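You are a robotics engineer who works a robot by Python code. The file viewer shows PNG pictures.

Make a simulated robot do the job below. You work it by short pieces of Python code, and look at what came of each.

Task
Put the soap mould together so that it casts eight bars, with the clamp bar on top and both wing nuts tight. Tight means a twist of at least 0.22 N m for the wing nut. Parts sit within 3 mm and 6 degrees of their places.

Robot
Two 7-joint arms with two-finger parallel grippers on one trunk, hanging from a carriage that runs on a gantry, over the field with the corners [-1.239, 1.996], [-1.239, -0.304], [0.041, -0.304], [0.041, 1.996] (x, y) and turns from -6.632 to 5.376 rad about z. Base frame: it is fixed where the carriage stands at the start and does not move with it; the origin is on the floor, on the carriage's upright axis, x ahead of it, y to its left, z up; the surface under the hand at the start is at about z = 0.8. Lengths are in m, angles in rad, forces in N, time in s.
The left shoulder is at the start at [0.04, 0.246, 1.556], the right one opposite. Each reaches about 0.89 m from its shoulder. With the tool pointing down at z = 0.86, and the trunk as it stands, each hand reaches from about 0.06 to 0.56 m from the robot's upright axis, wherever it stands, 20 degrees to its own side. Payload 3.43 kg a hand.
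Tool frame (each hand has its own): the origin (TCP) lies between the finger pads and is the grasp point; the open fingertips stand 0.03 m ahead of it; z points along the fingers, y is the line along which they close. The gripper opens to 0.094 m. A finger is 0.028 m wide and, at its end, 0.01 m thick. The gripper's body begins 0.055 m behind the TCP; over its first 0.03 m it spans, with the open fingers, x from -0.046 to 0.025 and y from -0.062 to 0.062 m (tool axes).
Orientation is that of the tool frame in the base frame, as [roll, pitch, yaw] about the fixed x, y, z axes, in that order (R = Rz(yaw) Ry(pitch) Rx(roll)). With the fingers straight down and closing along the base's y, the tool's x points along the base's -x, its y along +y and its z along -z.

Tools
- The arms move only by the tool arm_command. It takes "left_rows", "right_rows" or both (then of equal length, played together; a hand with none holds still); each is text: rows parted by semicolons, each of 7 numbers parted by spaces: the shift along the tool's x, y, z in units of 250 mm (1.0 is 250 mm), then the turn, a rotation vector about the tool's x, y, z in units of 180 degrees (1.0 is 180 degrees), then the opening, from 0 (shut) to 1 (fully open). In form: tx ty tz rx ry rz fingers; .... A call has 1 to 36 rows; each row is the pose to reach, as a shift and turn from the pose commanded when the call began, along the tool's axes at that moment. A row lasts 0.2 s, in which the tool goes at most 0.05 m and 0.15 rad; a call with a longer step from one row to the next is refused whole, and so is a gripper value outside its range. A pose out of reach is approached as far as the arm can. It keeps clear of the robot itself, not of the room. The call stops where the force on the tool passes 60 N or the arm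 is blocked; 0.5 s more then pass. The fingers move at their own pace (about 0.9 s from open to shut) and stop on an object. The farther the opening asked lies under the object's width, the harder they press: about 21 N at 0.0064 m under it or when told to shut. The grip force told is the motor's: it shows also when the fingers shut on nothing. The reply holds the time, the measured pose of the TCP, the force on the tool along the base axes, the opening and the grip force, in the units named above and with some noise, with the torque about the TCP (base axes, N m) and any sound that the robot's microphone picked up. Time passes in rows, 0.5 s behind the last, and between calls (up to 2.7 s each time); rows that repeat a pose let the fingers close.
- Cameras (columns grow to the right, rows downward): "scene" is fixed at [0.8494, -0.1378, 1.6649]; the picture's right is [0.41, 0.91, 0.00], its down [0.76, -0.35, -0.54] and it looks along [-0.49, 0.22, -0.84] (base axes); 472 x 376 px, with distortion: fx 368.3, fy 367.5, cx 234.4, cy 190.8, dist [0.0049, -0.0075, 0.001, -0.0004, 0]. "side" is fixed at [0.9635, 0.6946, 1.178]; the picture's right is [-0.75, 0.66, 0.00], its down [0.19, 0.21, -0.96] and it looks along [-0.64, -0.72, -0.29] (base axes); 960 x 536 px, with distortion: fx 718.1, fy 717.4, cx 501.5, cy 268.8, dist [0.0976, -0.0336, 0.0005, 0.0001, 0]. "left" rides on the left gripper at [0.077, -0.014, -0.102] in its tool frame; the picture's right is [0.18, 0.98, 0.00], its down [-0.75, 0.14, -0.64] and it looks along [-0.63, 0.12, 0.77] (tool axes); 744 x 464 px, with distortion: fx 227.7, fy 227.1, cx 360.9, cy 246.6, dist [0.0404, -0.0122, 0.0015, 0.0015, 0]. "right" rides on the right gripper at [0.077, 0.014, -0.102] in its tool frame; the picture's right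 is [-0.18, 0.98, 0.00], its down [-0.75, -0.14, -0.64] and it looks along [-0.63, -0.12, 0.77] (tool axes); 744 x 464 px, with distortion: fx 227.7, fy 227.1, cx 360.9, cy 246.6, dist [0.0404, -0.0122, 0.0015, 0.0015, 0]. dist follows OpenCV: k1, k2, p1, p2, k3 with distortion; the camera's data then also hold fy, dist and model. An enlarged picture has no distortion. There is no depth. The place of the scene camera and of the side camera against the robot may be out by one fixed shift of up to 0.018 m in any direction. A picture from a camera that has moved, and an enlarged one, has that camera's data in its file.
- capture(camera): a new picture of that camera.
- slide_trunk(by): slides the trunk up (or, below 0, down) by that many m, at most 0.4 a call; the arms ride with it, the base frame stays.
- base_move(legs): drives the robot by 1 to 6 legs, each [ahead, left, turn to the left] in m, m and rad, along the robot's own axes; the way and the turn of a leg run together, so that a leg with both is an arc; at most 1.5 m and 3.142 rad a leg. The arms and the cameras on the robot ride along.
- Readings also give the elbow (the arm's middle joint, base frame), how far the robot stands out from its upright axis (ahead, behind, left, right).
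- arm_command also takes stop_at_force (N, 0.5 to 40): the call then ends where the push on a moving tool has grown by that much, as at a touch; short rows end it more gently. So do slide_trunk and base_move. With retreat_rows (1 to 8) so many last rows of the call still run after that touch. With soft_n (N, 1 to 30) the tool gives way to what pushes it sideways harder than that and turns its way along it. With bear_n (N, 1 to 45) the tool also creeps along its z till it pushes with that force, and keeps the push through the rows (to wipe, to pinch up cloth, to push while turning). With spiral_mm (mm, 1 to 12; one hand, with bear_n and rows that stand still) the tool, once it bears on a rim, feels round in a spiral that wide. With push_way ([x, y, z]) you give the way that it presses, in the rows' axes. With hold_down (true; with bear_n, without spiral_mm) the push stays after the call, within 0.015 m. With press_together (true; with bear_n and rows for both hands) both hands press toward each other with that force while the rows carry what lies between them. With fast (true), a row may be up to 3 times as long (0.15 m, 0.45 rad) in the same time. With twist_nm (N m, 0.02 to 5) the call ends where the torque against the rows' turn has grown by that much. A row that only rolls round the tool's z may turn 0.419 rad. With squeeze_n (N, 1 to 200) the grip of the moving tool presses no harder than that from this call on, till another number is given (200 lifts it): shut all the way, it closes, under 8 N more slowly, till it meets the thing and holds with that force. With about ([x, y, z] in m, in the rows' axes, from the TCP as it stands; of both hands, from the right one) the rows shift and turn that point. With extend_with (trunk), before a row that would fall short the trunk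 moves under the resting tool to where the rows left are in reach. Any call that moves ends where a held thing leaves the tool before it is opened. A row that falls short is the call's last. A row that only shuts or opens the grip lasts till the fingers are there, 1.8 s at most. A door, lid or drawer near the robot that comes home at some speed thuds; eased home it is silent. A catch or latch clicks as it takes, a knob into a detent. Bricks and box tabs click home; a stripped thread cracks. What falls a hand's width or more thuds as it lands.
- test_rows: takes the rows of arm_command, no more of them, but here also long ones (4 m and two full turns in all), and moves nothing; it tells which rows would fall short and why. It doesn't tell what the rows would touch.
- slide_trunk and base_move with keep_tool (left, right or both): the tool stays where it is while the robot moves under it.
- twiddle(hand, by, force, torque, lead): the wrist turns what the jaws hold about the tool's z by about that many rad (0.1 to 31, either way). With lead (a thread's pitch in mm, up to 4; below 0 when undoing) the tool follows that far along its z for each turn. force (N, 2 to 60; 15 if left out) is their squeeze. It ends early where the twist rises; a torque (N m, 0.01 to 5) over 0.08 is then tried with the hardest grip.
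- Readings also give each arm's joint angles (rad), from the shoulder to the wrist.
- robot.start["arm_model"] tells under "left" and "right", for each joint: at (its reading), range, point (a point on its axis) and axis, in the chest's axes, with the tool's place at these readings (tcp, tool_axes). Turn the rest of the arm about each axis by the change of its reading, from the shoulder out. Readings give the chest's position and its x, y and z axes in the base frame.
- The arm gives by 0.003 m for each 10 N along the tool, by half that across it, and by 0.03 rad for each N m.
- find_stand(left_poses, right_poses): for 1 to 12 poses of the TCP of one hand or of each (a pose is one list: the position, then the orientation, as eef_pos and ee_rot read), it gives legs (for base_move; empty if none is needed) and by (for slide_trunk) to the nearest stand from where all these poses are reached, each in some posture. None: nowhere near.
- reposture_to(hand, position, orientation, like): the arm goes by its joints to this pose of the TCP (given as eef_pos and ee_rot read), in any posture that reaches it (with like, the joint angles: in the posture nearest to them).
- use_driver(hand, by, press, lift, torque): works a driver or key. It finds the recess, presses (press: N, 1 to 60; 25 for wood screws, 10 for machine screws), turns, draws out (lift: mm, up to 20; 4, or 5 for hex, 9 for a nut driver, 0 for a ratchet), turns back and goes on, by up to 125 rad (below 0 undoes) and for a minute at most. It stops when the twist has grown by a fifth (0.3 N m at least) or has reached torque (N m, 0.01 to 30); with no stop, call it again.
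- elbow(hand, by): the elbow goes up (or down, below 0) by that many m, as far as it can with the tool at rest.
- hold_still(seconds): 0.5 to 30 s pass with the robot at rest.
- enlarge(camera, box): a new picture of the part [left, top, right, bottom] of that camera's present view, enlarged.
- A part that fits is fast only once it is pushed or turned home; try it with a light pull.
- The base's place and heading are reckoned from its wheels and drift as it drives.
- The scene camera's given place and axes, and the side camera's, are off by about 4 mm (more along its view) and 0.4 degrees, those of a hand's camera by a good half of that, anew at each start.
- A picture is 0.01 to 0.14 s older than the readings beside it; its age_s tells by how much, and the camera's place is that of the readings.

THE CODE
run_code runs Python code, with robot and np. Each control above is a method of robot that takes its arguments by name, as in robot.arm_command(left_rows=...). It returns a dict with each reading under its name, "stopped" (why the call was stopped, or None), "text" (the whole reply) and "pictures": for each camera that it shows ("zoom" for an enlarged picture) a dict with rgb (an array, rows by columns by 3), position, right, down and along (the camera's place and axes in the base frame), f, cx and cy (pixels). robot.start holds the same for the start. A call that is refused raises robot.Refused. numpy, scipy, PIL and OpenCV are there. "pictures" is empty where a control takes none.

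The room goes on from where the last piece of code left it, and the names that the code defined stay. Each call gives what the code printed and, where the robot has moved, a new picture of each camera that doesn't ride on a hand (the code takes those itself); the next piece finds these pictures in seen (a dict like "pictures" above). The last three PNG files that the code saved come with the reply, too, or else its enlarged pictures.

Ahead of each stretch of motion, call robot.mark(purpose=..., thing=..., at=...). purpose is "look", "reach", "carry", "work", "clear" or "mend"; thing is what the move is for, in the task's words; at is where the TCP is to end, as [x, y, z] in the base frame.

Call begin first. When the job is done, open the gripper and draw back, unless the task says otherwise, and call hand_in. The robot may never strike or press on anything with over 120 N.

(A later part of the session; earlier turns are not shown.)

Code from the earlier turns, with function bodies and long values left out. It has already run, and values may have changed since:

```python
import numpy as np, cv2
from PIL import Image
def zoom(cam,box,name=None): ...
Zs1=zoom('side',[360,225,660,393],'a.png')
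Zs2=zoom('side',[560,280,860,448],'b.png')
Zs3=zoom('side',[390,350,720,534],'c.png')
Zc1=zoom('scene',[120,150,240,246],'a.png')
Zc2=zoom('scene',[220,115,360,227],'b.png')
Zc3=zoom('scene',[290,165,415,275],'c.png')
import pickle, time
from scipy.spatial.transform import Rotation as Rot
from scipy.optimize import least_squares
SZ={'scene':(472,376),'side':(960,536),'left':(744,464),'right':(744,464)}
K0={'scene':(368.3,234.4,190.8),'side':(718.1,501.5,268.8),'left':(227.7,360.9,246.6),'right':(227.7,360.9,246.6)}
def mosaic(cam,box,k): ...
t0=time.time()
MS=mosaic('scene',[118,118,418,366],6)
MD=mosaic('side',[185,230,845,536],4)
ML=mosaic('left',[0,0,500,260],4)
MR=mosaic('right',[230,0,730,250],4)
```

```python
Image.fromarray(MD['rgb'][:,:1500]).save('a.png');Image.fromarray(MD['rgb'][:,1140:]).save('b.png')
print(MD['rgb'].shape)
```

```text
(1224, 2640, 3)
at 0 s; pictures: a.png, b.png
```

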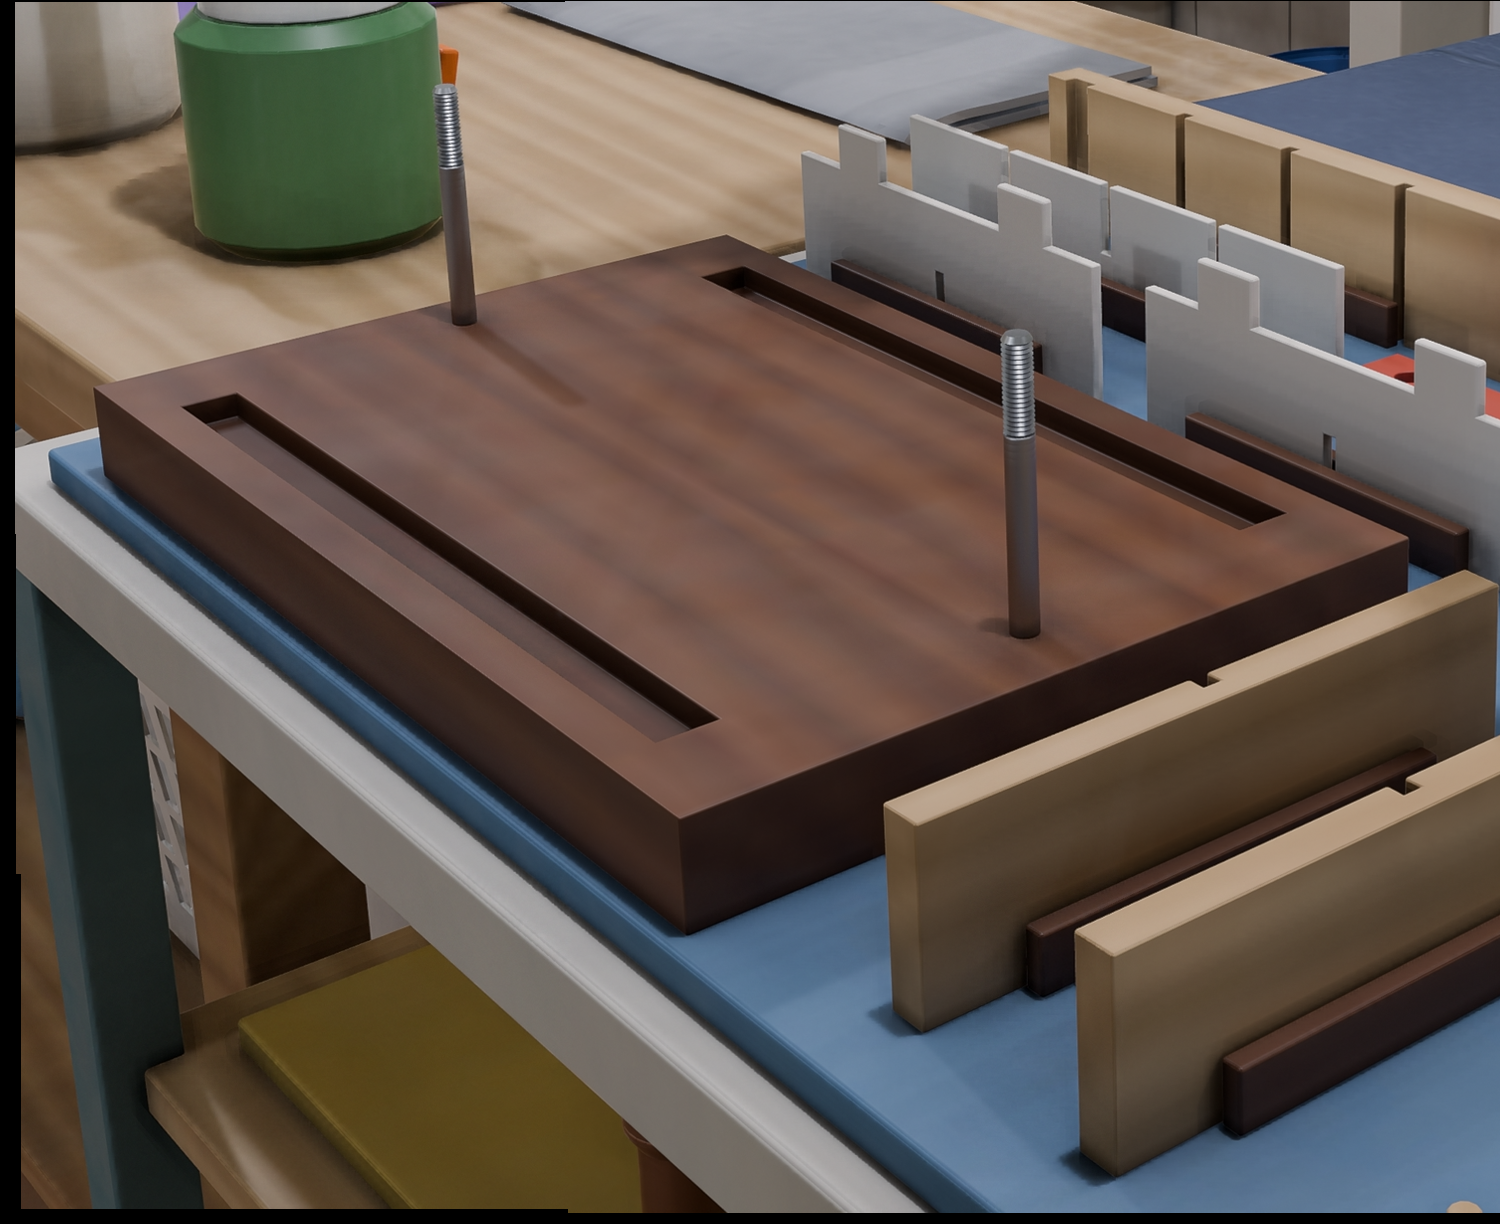

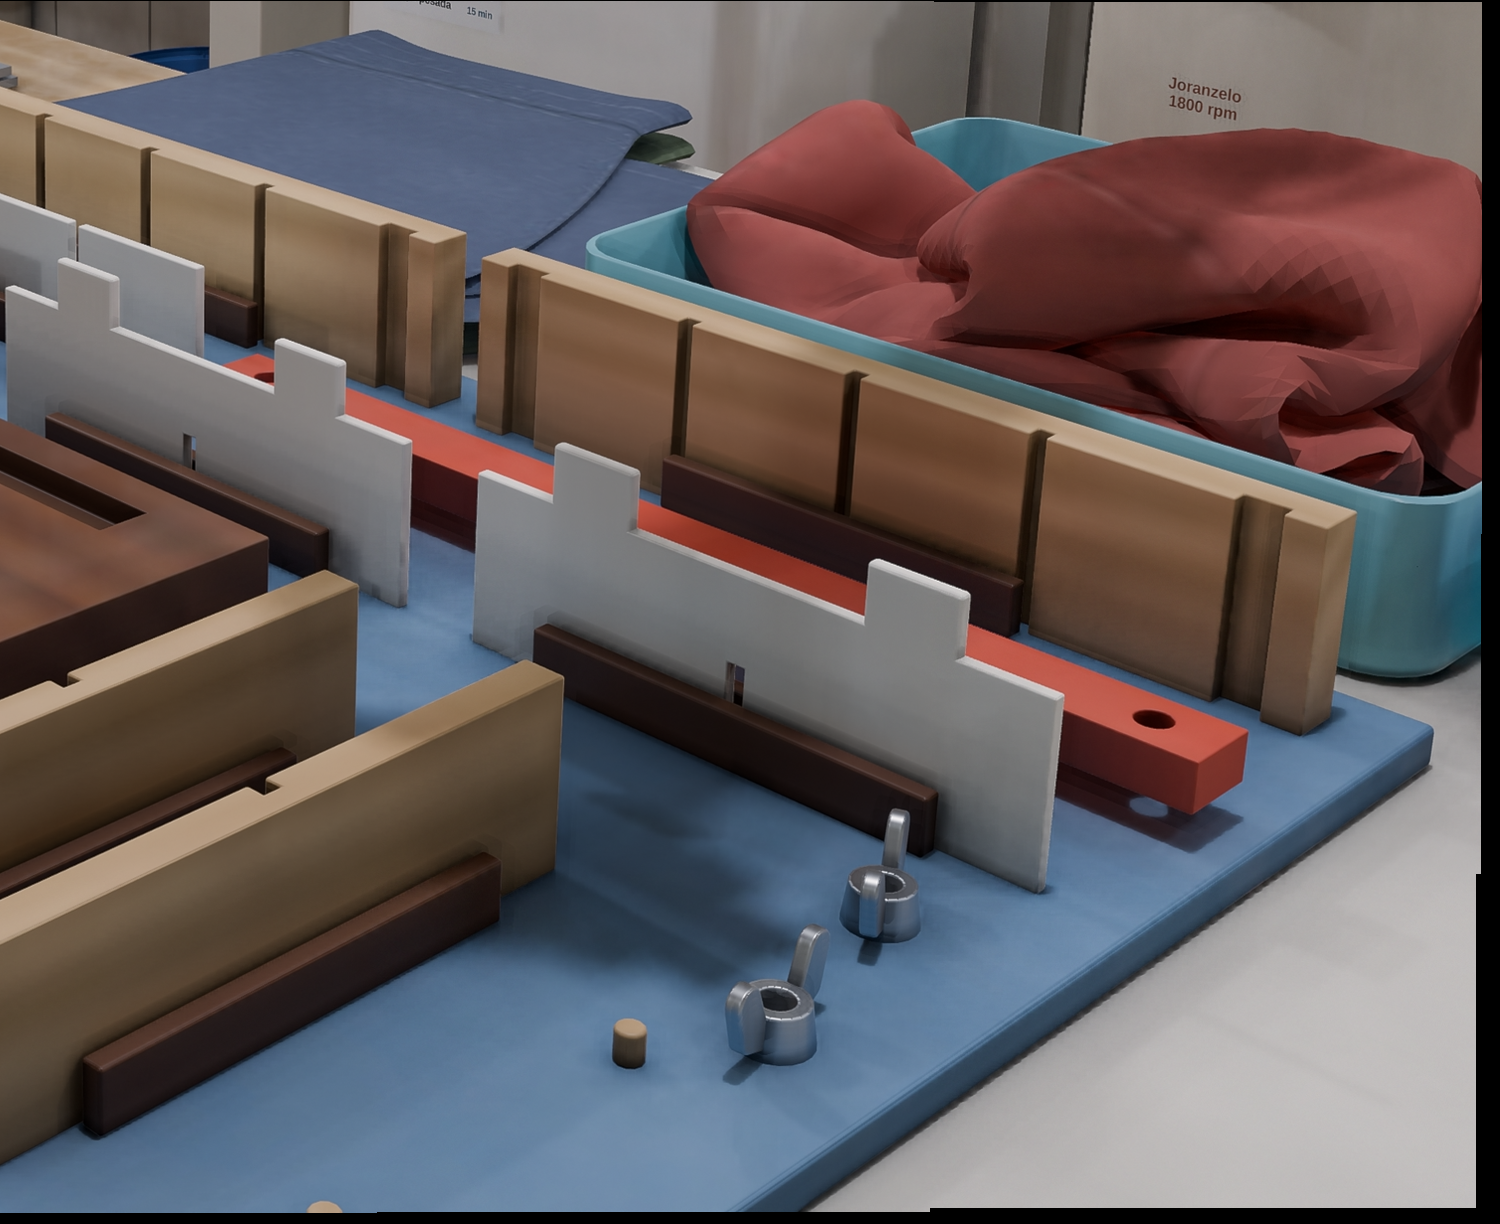

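```python
def camR(c):
    R=np.array([c['right'],c['down'],c['along']],float)
    u,s,vt=np.linalg.svd(R); return u@vt
def adj(c,d):
    c=dict(c); R=camR(c)@Rot.from_rotvec(d[3:6]).as_matrix().T
    c['position']=np.array(c['position'])+d[:3]; c['right'],c['down'],c['along']=R; return c
def proj(c,P):
    q=(np.asarray(P,float)-c['position'])@np.array([c['right'],c['down'],c['along']]).T
    return np.stack([c['cx']+c['f']*q[...,0]/q[...,2],c['cy']+c['f']*q[...,1]/q[...,2]],-1)
def ray(c,px):
    d=c['along']+c['right']*(px[0]-c['cx'])/c['f']+c['down']*(px[1]-c['cy'])/c['f']; return d/np.linalg.norm(d)
def onz(c,px,z):
    d=ray(c,px); return c['position']+d*(z-c['position'][2])/d[2]
def tri(obs):
    A=np.zeros((3,3));b=np.zeros(3)
    for c,px in obs:
        d=ray(c,px);M=np.eye(3)-np.outer(d,d);A+=M;b+=M@c['position']
    return np.linalg.solve(A,b)
C0={'S':MS,'D':MD,'L':ML,'R':MR}
O={
'B1':dict(S=(1001,505),D=(1408,538),L=(1077,341),R=(1145,338)),
'B2':dict(S=(226,819),D=(727,235),R=(272,521)),
'B3':dict(S=(428,1369),D=(93,387),L=(246,801),R=(409,937)),
'B4':dict(S=(1284,962),D=(679,820)),
'B4b':dict(S=(1267,993),D=(686,935)),
'G1a':dict(S=(946,558),D=(1286,514),L=(967,369),R=(1045,399)),
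'G1b':dict(S=(965,590),D=(1241,530),L=(973,433),R=(1037,447)),
'G1c':dict(S=(319,814),D=(742,267),R=(358,541)),
'G1d':dict(S=(332,851),D=(701,277),R=(369,581)),
'G2a':dict(S=(1167,927),D=(720,719)),
'G2b':dict(S=(1190,966),D=(655,741)),
'G2c':dict(S=(485,1242),D=(239,394),L=(296,748),R=(455,885)),
'G2d':dict(S=(503,1288),D=(181,407),L=(321,786),R=(461,909)),
'S1':dict(S=(1116,648),D=(1016,334),L=(948,779),R=(1118,712)),
'S2':dict(S=(349,975),D=(445,88),R=(373,836)),
'P1':dict(S=(1459,519),D=(1769,1027),L=(1593,679),R=(1543,456)),
'P2':dict(S=(1584,686),L=(1538,866),R=(1446,661)),
'N1':dict(S=(1360,371),D=(2024,882),L=(1675,448),R=(1682,201)),
'N2':dict(S=(1453,455),D=(1920,998),L=(1655,619),R=(1630,372)),
'H1':dict(S=(705,423),R=(898,56)),
'H2':dict(D=(2294,719),L=(1848,89)),
'E1a':dict(S=(1157,496),L=(1240,515),R=(1305,418),D=(1465,570)),
'E1b':dict(S=(1181,487),L=(1279,519),R=(1337,411),D=(1498,585)),
'E1c':dict(S=(1391,844),L=(1224,941),R=(1181,815),D=(884,803)),
'E1d':dict(S=(1416,833),L=(1250,944),R=(1205,811),D=(917,825)),
'E2a':dict(S=(1287,442),L=(1437,553),R=(1494,381),D=(1667,660)),
'E2b':dict(S=(1310,433),L=(1476,561),R=(1528,374),D=(1704,679)),
'E2c':dict(S=(1530,780),L=(1371,963),R=(1324,794),D=(1074,931)),
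'E2d':dict(S=(1554,769),L=(1397,965),R=(1348,790),D=(1113,956)),
'W1a':dict(S=(671,267),D=(1578,243)),
'W1b':dict(S=(659,242),D=(1606,234)),
'W1c':dict(S=(66,485),D=(1048,75)),
'W2a':dict(S=(1241,61),D=(2467,528)),
'W2b':dict(S=(1226,38),D=(2497,512)),
'W2c':dict(S=(711,252),D=(1621,258)),
'W2d':dict(S=(698,227),D=(1652,248)),
'LDa':dict(S=(623,415),D=(1338,268),R=(799,58)),
'LDb':dict(S=(82,616),D=(910,117),R=(83,244)),
'C1a':dict(S=(558,566),D=(1094,268),R=(645,326)),
'C1b':dict(S=(157,724),D=(802,153),R=(192,428)),
'C2a':dict(S=(984,400),D=(1546,445),R=(1246,190),L=(1085,170)),
'C2b':dict(S=(619,543),D=(1146,288),R=(722,308)),
'C3a':dict(S=(1369,248),D=(2198,698),R=(1952,28),L=(1804,346)),
'C3b':dict(S=(1035,377),D=(1619,474),R=(1336,169),L=(1193,198)),
}
names=list(O)
P0=np.array([tri([(C0[k],v) for k,v in O[n].items()]) for n in names])
def unpack(x):
    sh=x[:3]; d={k:x[3+6*i:9+6*i].copy() for i,k in enumerate('SDLR')}
    pri=[sh/0.01]
    for k in 'SD': pri+= [d[k][:3]/0.003,d[k][3:]/0.005]; d[k][:3]+=sh
    for k in 'LR': pri+= [d[k][:3]/0.0017,d[k][3:]/0.003]
    return d,x[27:].reshape(-1,3),np.concatenate(pri)
def res(x):
    d,P,pri=unpack(x); C={k:adj(C0[k],d[k]) for k in C0}
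    r=[pri]
    for n,p in zip(names,P):
        for k,v in O[n].items(): r.append((proj(C[k],p)-v)/1.0)
    return np.concatenate(r)
sol=least_squares(res,np.r_[np.zeros(27),P0.ravel()],x_scale=1e-3,loss='soft_l1',f_scale=2)
d,P,_=unpack(sol.x); C={k:adj(C0[k],d[k]) for k in C0}
np.set_printoptions(precision=4,suppress=True,linewidth=160)
print(d)
PT=dict(zip(names,P))
for n in names: print(n,PT[n],{k:np.round(proj(C[k],PT[n])-v,1).tolist() for k,v in O[n].items()})
```

```text
{'S': array([ 0.0059, -0.0086, -0.0103,  0.0044,  0.0015, -0.0047]), 'D': array([-0.0016, -0.0056, -0.0148,  0.0015, -0.0017, -0.    ]), 'L': array([-0.0014, -0.0015,  0.0006, -0.0004,  0.0008, -0.0008]), 'R': array([ 0.0013,  0.0018, -0.0003, -0.0006, -0.0039, -0.0013])}
B1 [0.4601 0.1816 0.8407] {'S': [-1.1, 0.1], 'D': [0.2, 0.6], 'L': [-0.8, 0.7], 'R': [1.2, -0.3]}
B2 [ 0.4596 -0.1666  0.8404] {'S': [0.3, -1.3], 'D': [-0.3, 0.7], 'R': [-0.6, 0.6]}
B3 [ 0.6836 -0.1675  0.8406] {'S': [-1.4, -0.2], 'D': [0.4, -0.1], 'L': [0.8, 0.6], 'R': [0.1, 0.5]}
B4 [0.6841 0.1812 0.8404] {'S': [0.0, 0.3], 'D': [0.2, -0.1]}
B4b [0.6843 0.1808 0.8114] {'S': [-0.2, -4.0], 'D': [-1.0, 0.4]}
G1a [0.4737 0.1477 0.8406] {'S': [-0.7, 0.4], 'D': [0.7, 0.2], 'L': [-0.6, 0.8], 'R': [0.4, -0.3]}
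G1b [0.4906 0.1476 0.8409] {'S': [-0.8, -0.1], 'D': [-0.9, 0.0], 'L': [0.6, -0.8], 'R': [1.0, 0.6]}
G1c [ 0.4737 -0.1329  0.8405] {'S': [0.0, 0.7], 'D': [0.9, -0.2], 'R': [-0.2, 0.3]}
G1d [ 0.4902 -0.1332  0.8405] {'S': [0.4, -0.4], 'D': [-0.2, 0.2], 'R': [-0.5, 0.1]}
G2a [0.6534 0.1478 0.8411] {'S': [-0.0, -0.4], 'D': [-0.2, 0.1]}
G2b [0.6705 0.1475 0.8414] {'S': [-0.0, -0.1], 'D': [-0.1, 0.0]}
G2c [ 0.6527 -0.1331  0.8403] {'S': [1.4, -0.6], 'D': [-1.9, -0.1], 'L': [-0.3, -1.1], 'R': [-0.4, -0.7]}
G2d [ 0.6699 -0.1334  0.8404] {'S': [0.6, -0.0], 'D': [-0.1, 0.4], 'L': [-0.6, -0.4], 'R': [0.0, 0.5]}
S1 [0.5716 0.1585 0.9202] {'S': [-0.5, 0.2], 'D': [1.6, 1.3], 'L': [-1.8, 0.8], 'R': [0.7, 1.2]}
S2 [ 0.5712 -0.1448  0.92  ] {'S': [-0.6, 0.6], 'D': [0.8, -0.1], 'R': [0.7, 0.4]}
P1 [0.5399 0.3709 0.8186] {'S': [-1.3, 0.2], 'D': [0.8, 0.2], 'L': [-0.8, 0.4], 'R': [0.4, 1.0]}
P2 [0.63   0.3716 0.8174] {'S': [-0.4, 0.5], 'L': [0.0, -0.3], 'R': [0.6, 0.4]}
N1 [0.4562 0.3753 0.8211] {'S': [0.1, -0.1], 'D': [-0.9, 0.4], 'L': [0.0, 0.3], 'R': [0.5, -0.8]}
N2 [0.5118 0.3874 0.8212] {'S': [-0.1, -0.9], 'D': [-1.8, 0.6], 'L': [0.4, -0.4], 'R': [1.0, -0.3]}
H1 [0.3653 0.0853 0.835 ] {'S': [-0.0, 0.0], 'R': [0.0, 0.0]}
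H2 [0.3654 0.3886 0.8352] {'D': [0.6, -0.1], 'L': [-0.6, 0.1]}
E1a [0.494  0.236  0.8609] {'S': [0.6, 0.7], 'L': [0.3, -0.9], 'R': [-0.1, 0.4], 'D': [0.0, -0.4]}
E1b [0.4937 0.2474 0.8606] {'S': [-0.6, 0.0], 'L': [-2.2, 1.2], 'R': [0.5, -0.1], 'D': [1.2, 0.6]}
E1c [0.6662 0.2359 0.8611] {'S': [0.6, 0.9], 'L': [-0.3, -0.4], 'R': [-0.3, 0.1], 'D': [0.5, -0.3]}
E1d [0.666  0.2474 0.8607] {'S': [0.1, 0.2], 'L': [0.3, -0.2], 'R': [0.0, -0.2], 'D': [-0.2, -0.2]}
E2a [0.4938 0.3005 0.8607] {'S': [-0.2, 1.2], 'L': [3.4, -0.1], 'R': [0.1, -1.0], 'D': [-1.6, -0.5]}
E2b [0.4941 0.3124 0.8604] {'S': [0.3, 1.5], 'L': [-0.3, -0.3], 'R': [0.6, -0.2], 'D': [0.0, -0.1]}
E2c [0.6666 0.3008 0.861 ] {'S': [1.4, 0.6], 'L': [0.1, -0.4], 'R': [-1.9, 0.1], 'D': [0.7, -0.5]}
E2d [0.6662 0.3123 0.8607] {'S': [0.7, 0.0], 'L': [-0.3, 0.3], 'R': [-0.6, -0.7], 'D': [0.2, -0.1]}
W1a [0.3023 0.0976 0.8685] {'S': [0.2, -1.5], 'D': [-0.8, 0.6]}
W1b [0.2885 0.0977 0.8689] {'S': [-0.1, 0.7], 'D': [0.4, -0.3]}
W1c [ 0.3036 -0.1804  0.8692] {'S': [-0.1, 1.6], 'D': [1.1, -0.7]}
W2a [0.3033 0.3962 0.8689] {'S': [0.2, -0.9], 'D': [-0.3, 0.3]}
W2b [0.2886 0.3968 0.8692] {'S': [-0.1, 0.5], 'D': [0.2, -0.2]}
W2c [0.303  0.1169 0.8686] {'S': [-0.0, 0.0], 'D': [0.0, -0.0]}
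W2d [0.2882 0.1172 0.8689] {'S': [-0.1, 1.0], 'D': [0.5, -0.4]}
LDa [0.3613 0.0476 0.8606] {'S': [-1.0, -1.4], 'D': [-0.0, 0.6], 'R': [0.4, 0.6]}
LDb [ 0.3614 -0.1924  0.8606] {'S': [-0.5, 2.0], 'D': [0.3, -1.0], 'R': [0.8, -0.7]}
C1a [ 0.4195 -0.0063  0.8603] {'S': [1.0, -0.3], 'D': [-1.1, 0.0], 'R': [-0.3, -0.8]}
C1b [ 0.4194 -0.1786  0.8604] {'S': [-0.4, -0.9], 'D': [-0.7, 0.3], 'R': [0.3, -0.0]}
C2a [0.4193 0.1931 0.8605] {'S': [-1.1, -1.1], 'D': [-0.9, -0.8], 'R': [-1.2, -1.9], 'L': [1.9, 1.3]}
C2b [0.4196 0.0209 0.8605] {'S': [0.5, -1.0], 'D': [-0.1, 0.3], 'R': [-0.6, 0.2]}
C3a [0.4198 0.3931 0.8614] {'S': [1.1, -0.8], 'D': [0.4, -0.6], 'R': [-1.2, 1.6], 'L': [1.1, -1.7]}
C3b [0.4196 0.2205 0.8607] {'S': [3.2, 0.6], 'D': [0.5, -0.8], 'R': [-1.5, -0.3], 'L': [0.1, -0.2]}
at 0 s; pictures: none, as the robot has not moved
```

```python
AM=robot.start['arm_model']
def fk(q,hand='left'):
    m=AM[hand]; R=np.eye(3); t=np.zeros(3); pts=[]
    for i in range(7):
        a=np.array(m['axis'][i]);a=a/np.linalg.norm(a);p=np.array(m['point'][i])
        pts.append(R@p+t)
        Ri=Rot.from_rotvec(a*(q[i]-m['at'][i])).as_matrix()
        t=R@(p-Ri@p)+t; R=R@Ri
    return R@np.array(m['tcp'])+t, R@np.array(m['tool_axes']).T, np.array(pts)
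RD=np.diag([-1.,1,-1])
def Rz(a): return Rot.from_rotvec([0,0,a]).as_matrix()
def Ryaw(deg): return Rz(np.radians(deg))@RD
lo,hi=np.array(AM['left']['range']).T
def ik(p,R,stand,q0):
    bx,by,h,cz=stand
    pc=Rz(-h)@(np.array(p)-[bx,by,cz]); Rc=Rz(-h)@R
    def r(q):
        pp,RR,_=fk(q); return np.r_[(pp-pc)*100,Rot.from_matrix(RR@Rc.T).as_rotvec()*30,0.1*(q[:6]-np.array([0.2,0.3,0,1.3,0,-1.2]))*np.array([.3,1,1,.3,1,.3])]
    s=least_squares(r,np.clip(q0,lo+1e-3,hi-1e-3),bounds=(lo,hi))
    return s.x,np.linalg.norm(s.fun[:3])/100
T={'W1':(0.296,-0.0415,0.87),'W2':(0.296,0.257,0.87),'G1':(0.482,0.007,0.89),'G2':(0.662,0.007,0.89),'E2':(0.56,0.306,0.86),'Ea':(0.55,0.13,0.89),'Eb':(0.55,-0.116,0.89),'N2':(0.512,0.387,0.842),'S1':(0.572,0.158,0.94),'S2':(0.572,-0.145,0.94),'C3':(0.418,0.307,0.86),'C1':(0.418,-0.092,0.86),'hiW2':(0.296,0.257,1.02)}
for stand in [(0.03,-0.03,-0.7,1.5),(0.03,-0.08,-0.5,1.45),(0.03,-0.1,-0.4,1.42)]:
    print(stand)
    for n,p in T.items():
        q,e=ik(p,Ryaw(0),stand,np.array(AM['left']['at']))
        pts=fk(q)[2]; el=Rz(stand[2])@pts[3]+[stand[0],stand[1],stand[3]]
        print(' ',n,np.round(q,2),round(e,4),np.round(el,2))
for i in range(3):
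    r=robot.capture(camera='left'); print(r['pictures']['left']['position'],r['pictures']['left']['along'],list(r.keys()))
```

```text
(0.03, -0.03, -0.7, 1.5)
  W1 [-0.49  0.23 -0.4   1.82  0.01 -1.28  1.15] 0.0 [0.16 0.27 1.19]
  W2 [-1.09  0.57  0.09  1.87 -0.43 -0.67  1.46] 0.0 [0.16 0.43 1.34]
  G1 [-0.26 -0.06  0.25  1.69 -0.02 -1.42  0.47] 0.0 [0.16 0.16 1.17]
  G2 [ 0.22  0.11  0.41  1.14 -0.05 -1.38  0.33] 0.0 [0.33 0.1  1.18]
  E2 [-0.01  0.03  1.16  1.32 -0.1  -1.34 -0.37] 0.0 [0.25 0.16 1.16]
  Ea [-0.12 -0.1   0.69  1.59  0.02 -1.43 -0.01] 0.0 [0.2  0.13 1.16]
  Eb [ 0.09  0.01  0.06  1.33 -0.04 -1.42  0.69] 0.0 [0.27 0.1  1.17]
  N2 [-0.06  0.08  1.38  1.22 -0.26 -1.27 -0.42] 0.0 [0.24 0.19 1.16]
  S1 [-0.08 -0.07  0.73  1.69  0.18 -1.57 -0.21] 0.0 [0.21 0.13 1.16]
  S2 [ 0.17  0.01  0.03  1.37 -0.01 -1.54  0.68] 0.0 [0.29 0.08 1.17]
  C3 [-0.13 -0.3   1.37  1.64 -0.29 -1.31 -0.4 ] 0.0 [0.15 0.1  1.17]
  C1 [-0.22  0.05 -0.14  1.56 -0.06 -1.34  0.91] 0.0 [0.19 0.17 1.16]
  hiW2 [-0.64 -0.4   0.69  2.31  1.47 -1.71 -1.54] 0.002 [0.01 0.16 1.23]
(0.03, -0.08, -0.5, 1.45)
  W1 [-0.52  0.24 -0.38  1.98 -0.06 -1.41  1.01] 0.0 [0.09 0.25 1.15]
  W2 [ 0.51 -0.4   1.85  1.93  1.19 -1.16 -2.5 ] 0.0 [ 0.26 -0.05  1.16]
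  G1 [-0.22 -0.03  0.13  1.79  0.05 -1.57  0.32] 0.0 [0.14 0.13 1.11]
  G2 [ 0.3   0.08  0.26  1.19 -0.   -1.5   0.23] 0.0 [0.31 0.09 1.14]
  E2 [ 0.06  0.08  0.96  1.37  0.08 -1.47 -0.53] 0.0 [0.24 0.14 1.12]
  Ea [-0.06 -0.04  0.51  1.65  0.12 -1.57 -0.13] 0.0 [0.19 0.12 1.11]
  Eb [ 0.13 -0.01 -0.06  1.43 -0.02 -1.55  0.58] 0.0 [0.25 0.08 1.12]
  N2 [ 0.05  0.11  1.18  1.29  0.03 -1.42 -0.72] 0.0 [0.24 0.16 1.12]
  S1 [-0.02  0.02  0.54  1.71  0.21 -1.71 -0.24] 0.0 [0.21 0.13 1.11]
  S2 [ 0.22 -0.02 -0.09  1.44 -0.01 -1.67  0.6 ] 0.0 [0.27 0.06 1.13]
  C3 [-0.09 -0.23  1.15  1.73  0.16 -1.48 -0.82] 0.0 [0.14 0.08 1.11]
  C1 [-0.21  0.05 -0.21  1.7  -0.05 -1.48  0.77] 0.0 [0.15 0.15 1.11]
  hiW2 [-0.6  -0.37  0.76  2.43  0.77 -1.82 -1.08] 0.0 [-0.01  0.1   1.17]
(0.03, -0.1, -0.4, 1.42)
  W1 [-0.52  0.23 -0.37  2.06 -0.09 -1.5   0.92] 0.0 [0.06 0.23 1.12]
  W2 [-0.23 -0.4   0.9   2.    1.18 -1.51 -1.74] 0.0 [0.07 0.03 1.1 ]
  G1 [-0.17 -0.01  0.06  1.83  0.06 -1.66  0.27] 0.0 [0.14 0.12 1.08]
  G2 [ 0.36  0.07  0.18  1.2   0.01 -1.56  0.2 ] 0.0 [0.31 0.08 1.11]
  E2 [ 0.11  0.11  0.83  1.39  0.13 -1.55 -0.56] 0.0 [0.24 0.15 1.09]
  Ea [-0.02  0.    0.41  1.67  0.14 -1.66 -0.15] 0.0 [0.19 0.12 1.08]
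  Eb [ 0.16 -0.02 -0.12  1.46 -0.02 -1.63  0.55] 0.0 [0.24 0.07 1.09]
  N2 [ 0.09  0.14  1.05  1.32  0.11 -1.49 -0.76] 0.0 [0.23 0.16 1.09]
  S1 [ 0.04  0.07  0.44  1.72  0.2  -1.79 -0.24] 0.0 [0.21 0.13 1.08]
  S2 [ 0.27 -0.04 -0.15  1.46 -0.01 -1.73  0.57] 0.0 [0.27 0.05 1.1 ]
  C3 [-0.11 -0.17  0.98  1.77  0.26 -1.57 -0.85] 0.0 [0.13 0.09 1.08]
  C1 [-0.19  0.05 -0.26  1.76 -0.05 -1.57  0.71] 0.0 [0.14 0.13 1.08]
  hiW2 [-0.6  -0.23  0.71  2.47  0.67 -1.94 -0.95] 0.0 [-0.02  0.12  1.13]
[0.4146 0.2883 1.1786] [ 0.6304  0.1173 -0.7673] ['stopped', 'text', 'taken', 'pictures']
[0.4146 0.2883 1.1786] [ 0.6304  0.1173 -0.7673] ['stopped', 'text', 'taken', 'pictures']
[0.4146 0.2883 1.1786] [ 0.6304  0.1173 -0.7673] ['stopped', 'text', 'taken', 'pictures']
at 0 s; pictures: none, as the robot has not moved
```

```python
DC={'scene':d['S'].copy(),'side':d['D'].copy()}
def fix(Z,cam): 
    c=adj(Z,DC[cam]); c['cam']=cam; return c
Zg=fix(zoom('side',[470,20,830,221],'a.png'),'side')
tcp=np.array([0.4916,0.3024,1.0758])
im=Zg['rgb'].copy()
for sy in (-1,1):
  for sx in (-1,1):
    for z in np.arange(-0.03,0.061,0.01):
      for yy in (0.047,0.057,0.067):
        u=proj(Zg,tcp+[sx*0.014,sy*yy,z]); cv2.circle(im,(int(round(u[0])),int(round(u[1]))),1,(255,255,0) if sx>0 else (0,255,255),-1)
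Image.fromarray(im).resize((1920,1076),Image.LANCZOS).save('a.png')
# bin rim corner
print(tri([(C['S'],(640,172)),(C['D'],(1140+590,243))]))
for z in (0.85,0.86,0.87,0.88): print(z,onz(C['S'],(900,85),z),onz(C['D'],(1140+900,357),z))
```

```text
[0.2394 0.1099 0.8581]
0.85 [0.2351 0.2497 0.85  ] [0.2361 0.2291 0.85  ]
0.86 [0.2428 0.2448 0.86  ] [0.2593 0.2438 0.86  ]
0.87 [0.2505 0.2398 0.87  ] [0.2825 0.2585 0.87  ]
0.88 [0.2582 0.2349 0.88  ] [0.3056 0.2732 0.88  ]
at 0 s; pictures: a.png
```

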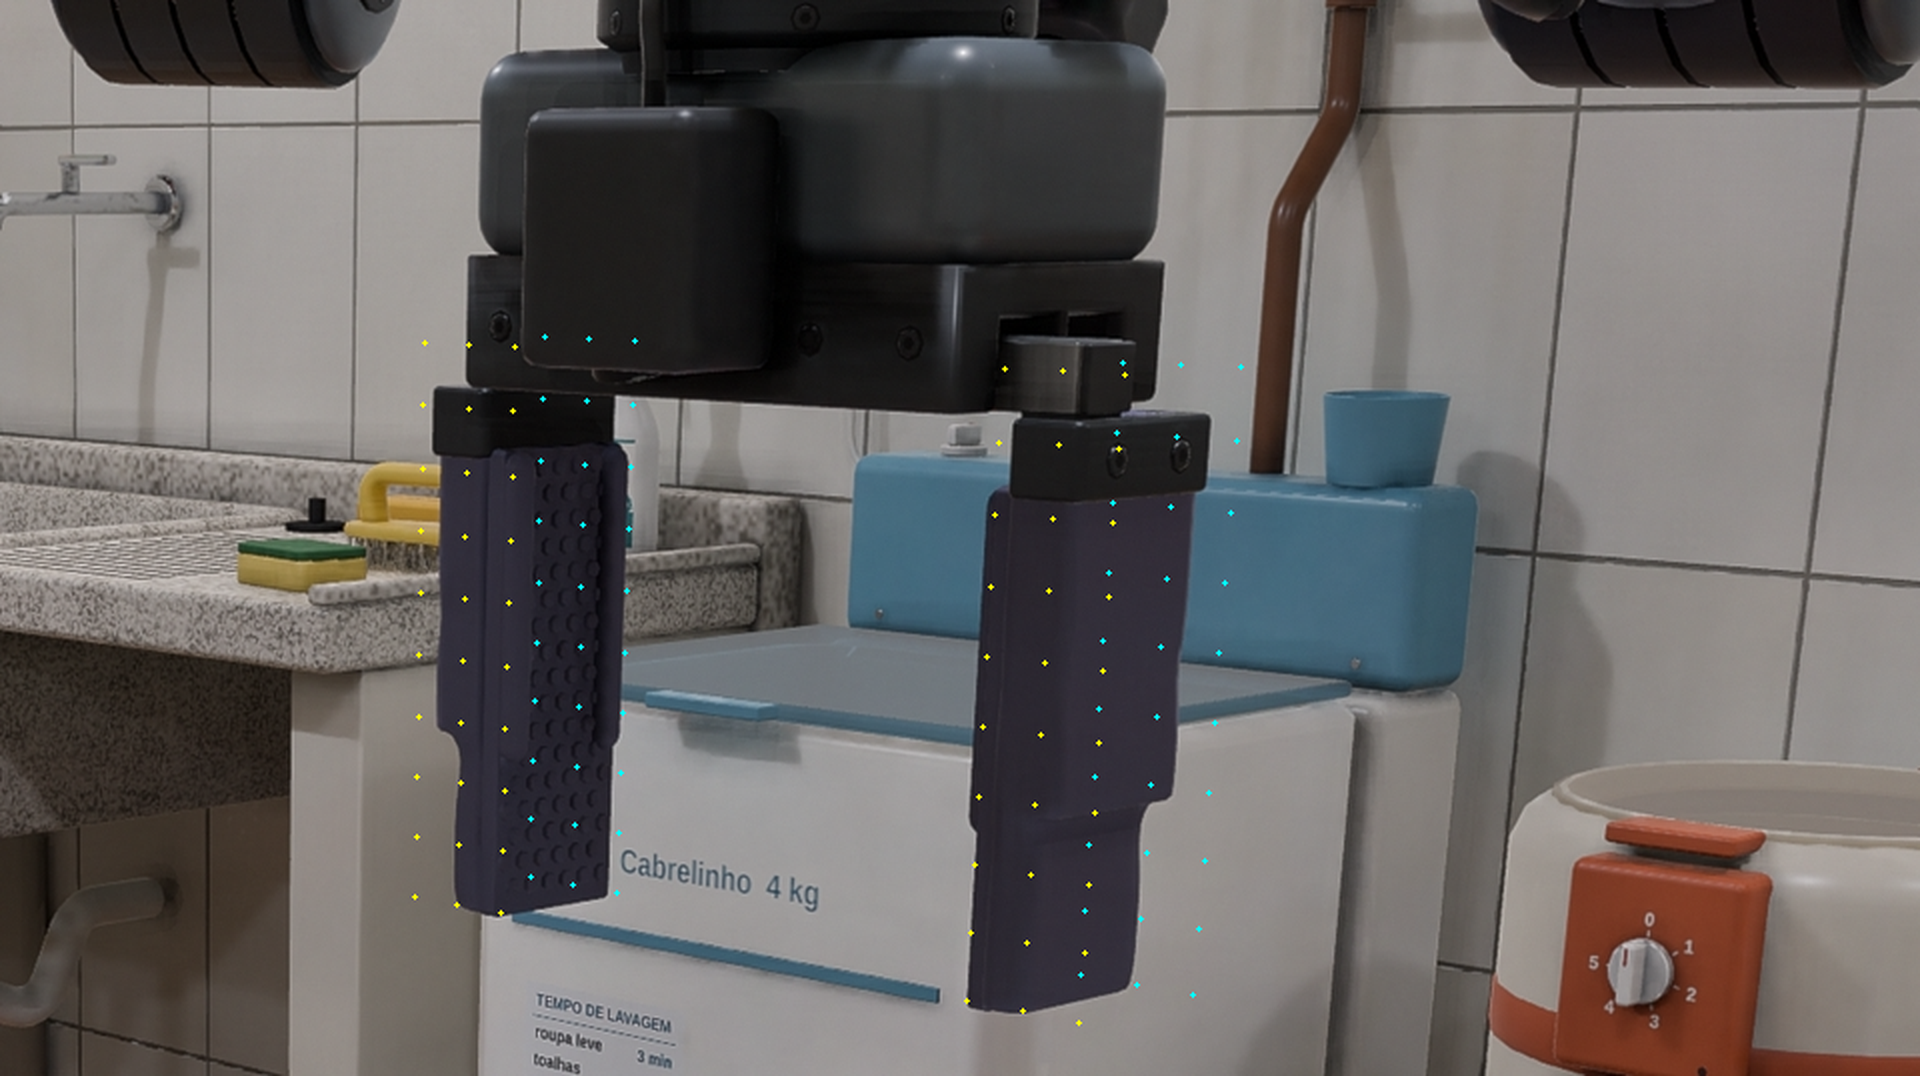

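```python
for k,n in zip('SDLR',('scene','side','left','right')): C[k]['cam']=n
def ortho(c,o,u,v,ur,vr,s=5000,tick=0.01,gain=1.0):
    o,u,v=map(lambda a:np.array(a,float),(o,u,v))
    us=np.arange(ur[0],ur[1],1/s); vs=np.arange(vr[0],vr[1],1/s)
    Pp=o+us[None,:,None]*u+vs[:,None,None]*v
    px=proj(c,Pp).astype(np.float32)
    im=cv2.remap(c['rgb'],px[...,0],px[...,1],cv2.INTER_CUBIC)
    if gain!=1: im=(255*(im/255.)**(1/gain)).astype(np.uint8)
    im=np.ascontiguousarray(im)
    if tick:
        for a in np.arange(np.ceil(ur[0]/tick),ur[1]/tick):
            x=int(round((a*tick-ur[0])*s)); cv2.line(im,(x,0),(x,8),(255,255,0),1); cv2.putText(im,'%d'%round(a*tick*1000),(x-10,20),0,0.35,(255,255,0),1)
        for a in np.arange(np.ceil(vr[0]/tick),vr[1]/tick):
            y=int(round((a*tick-vr[0])*s)); cv2.line(im,(0,y),(8,y),(255,255,0),1); cv2.putText(im,'%d'%round(a*tick*1000),(10,y+4),0,0.35,(255,255,0),1)
    return im
def vstack(ims):
    w=max(i.shape[1] for i in ims); return np.vstack([np.pad(i,((0,4),(0,w-i.shape[1]),(0,0))) for i in ims])
def hstack(ims):
    h=max(i.shape[0] for i in ims); return np.hstack([np.pad(i,((0,h-i.shape[0]),(0,4),(0,0))) for i in ims])
def save(im,n): Image.fromarray(im).save(n)
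X,Y,Zv=np.eye(3)
ims=[ortho(C[k],(0.2957,yc,0.8688),Y,X,(-0.15,0.15),(-0.015,0.015),6000) for yc in (0.2568,-0.0415) for k in 'SD']
ims+=[ortho(C[k],(0.58,yc,0.8607),X,Y,(-0.1,0.1),(-0.012,0.012),6000) for yc in (0.2417,0.3065) for k in 'SL']
save(vstack(ims),'a.png')
ims=[ortho(C['D'],(0.4197,0.3068,0.8105),Y,-Zv,(-0.1,0.1),(-0.075,0.005),6000),ortho(C['S'],(0.3614,-0.0724,0.8105),Y,-Zv,(-0.13,0.13),(-0.06,0.005),6000),
 ortho(C['S'],(0.3653,0.237,0.835),Y,X,(-0.18,0.18),(-0.02,0.02),5000),ortho(C['D'],(0.3653+0.0125,0.237,0.835),Y,-Zv,(0.0,0.18),(-0.01,0.03),6000)]
save(vstack(ims),'b.png')
S0=fix(robot.start['pictures']['scene'],'scene'); D0=fix(robot.start['pictures']['side'],'side')
print('green top',tri([(S0,(30,286)),(D0,(250,145))]), onz(S0,(63,322),0.8))
```

```text
green top [ 0.5197 -0.3778  1.0307] [ 0.5094 -0.4076  0.8   ]
at 0 s; pictures: a.png, b.png
```

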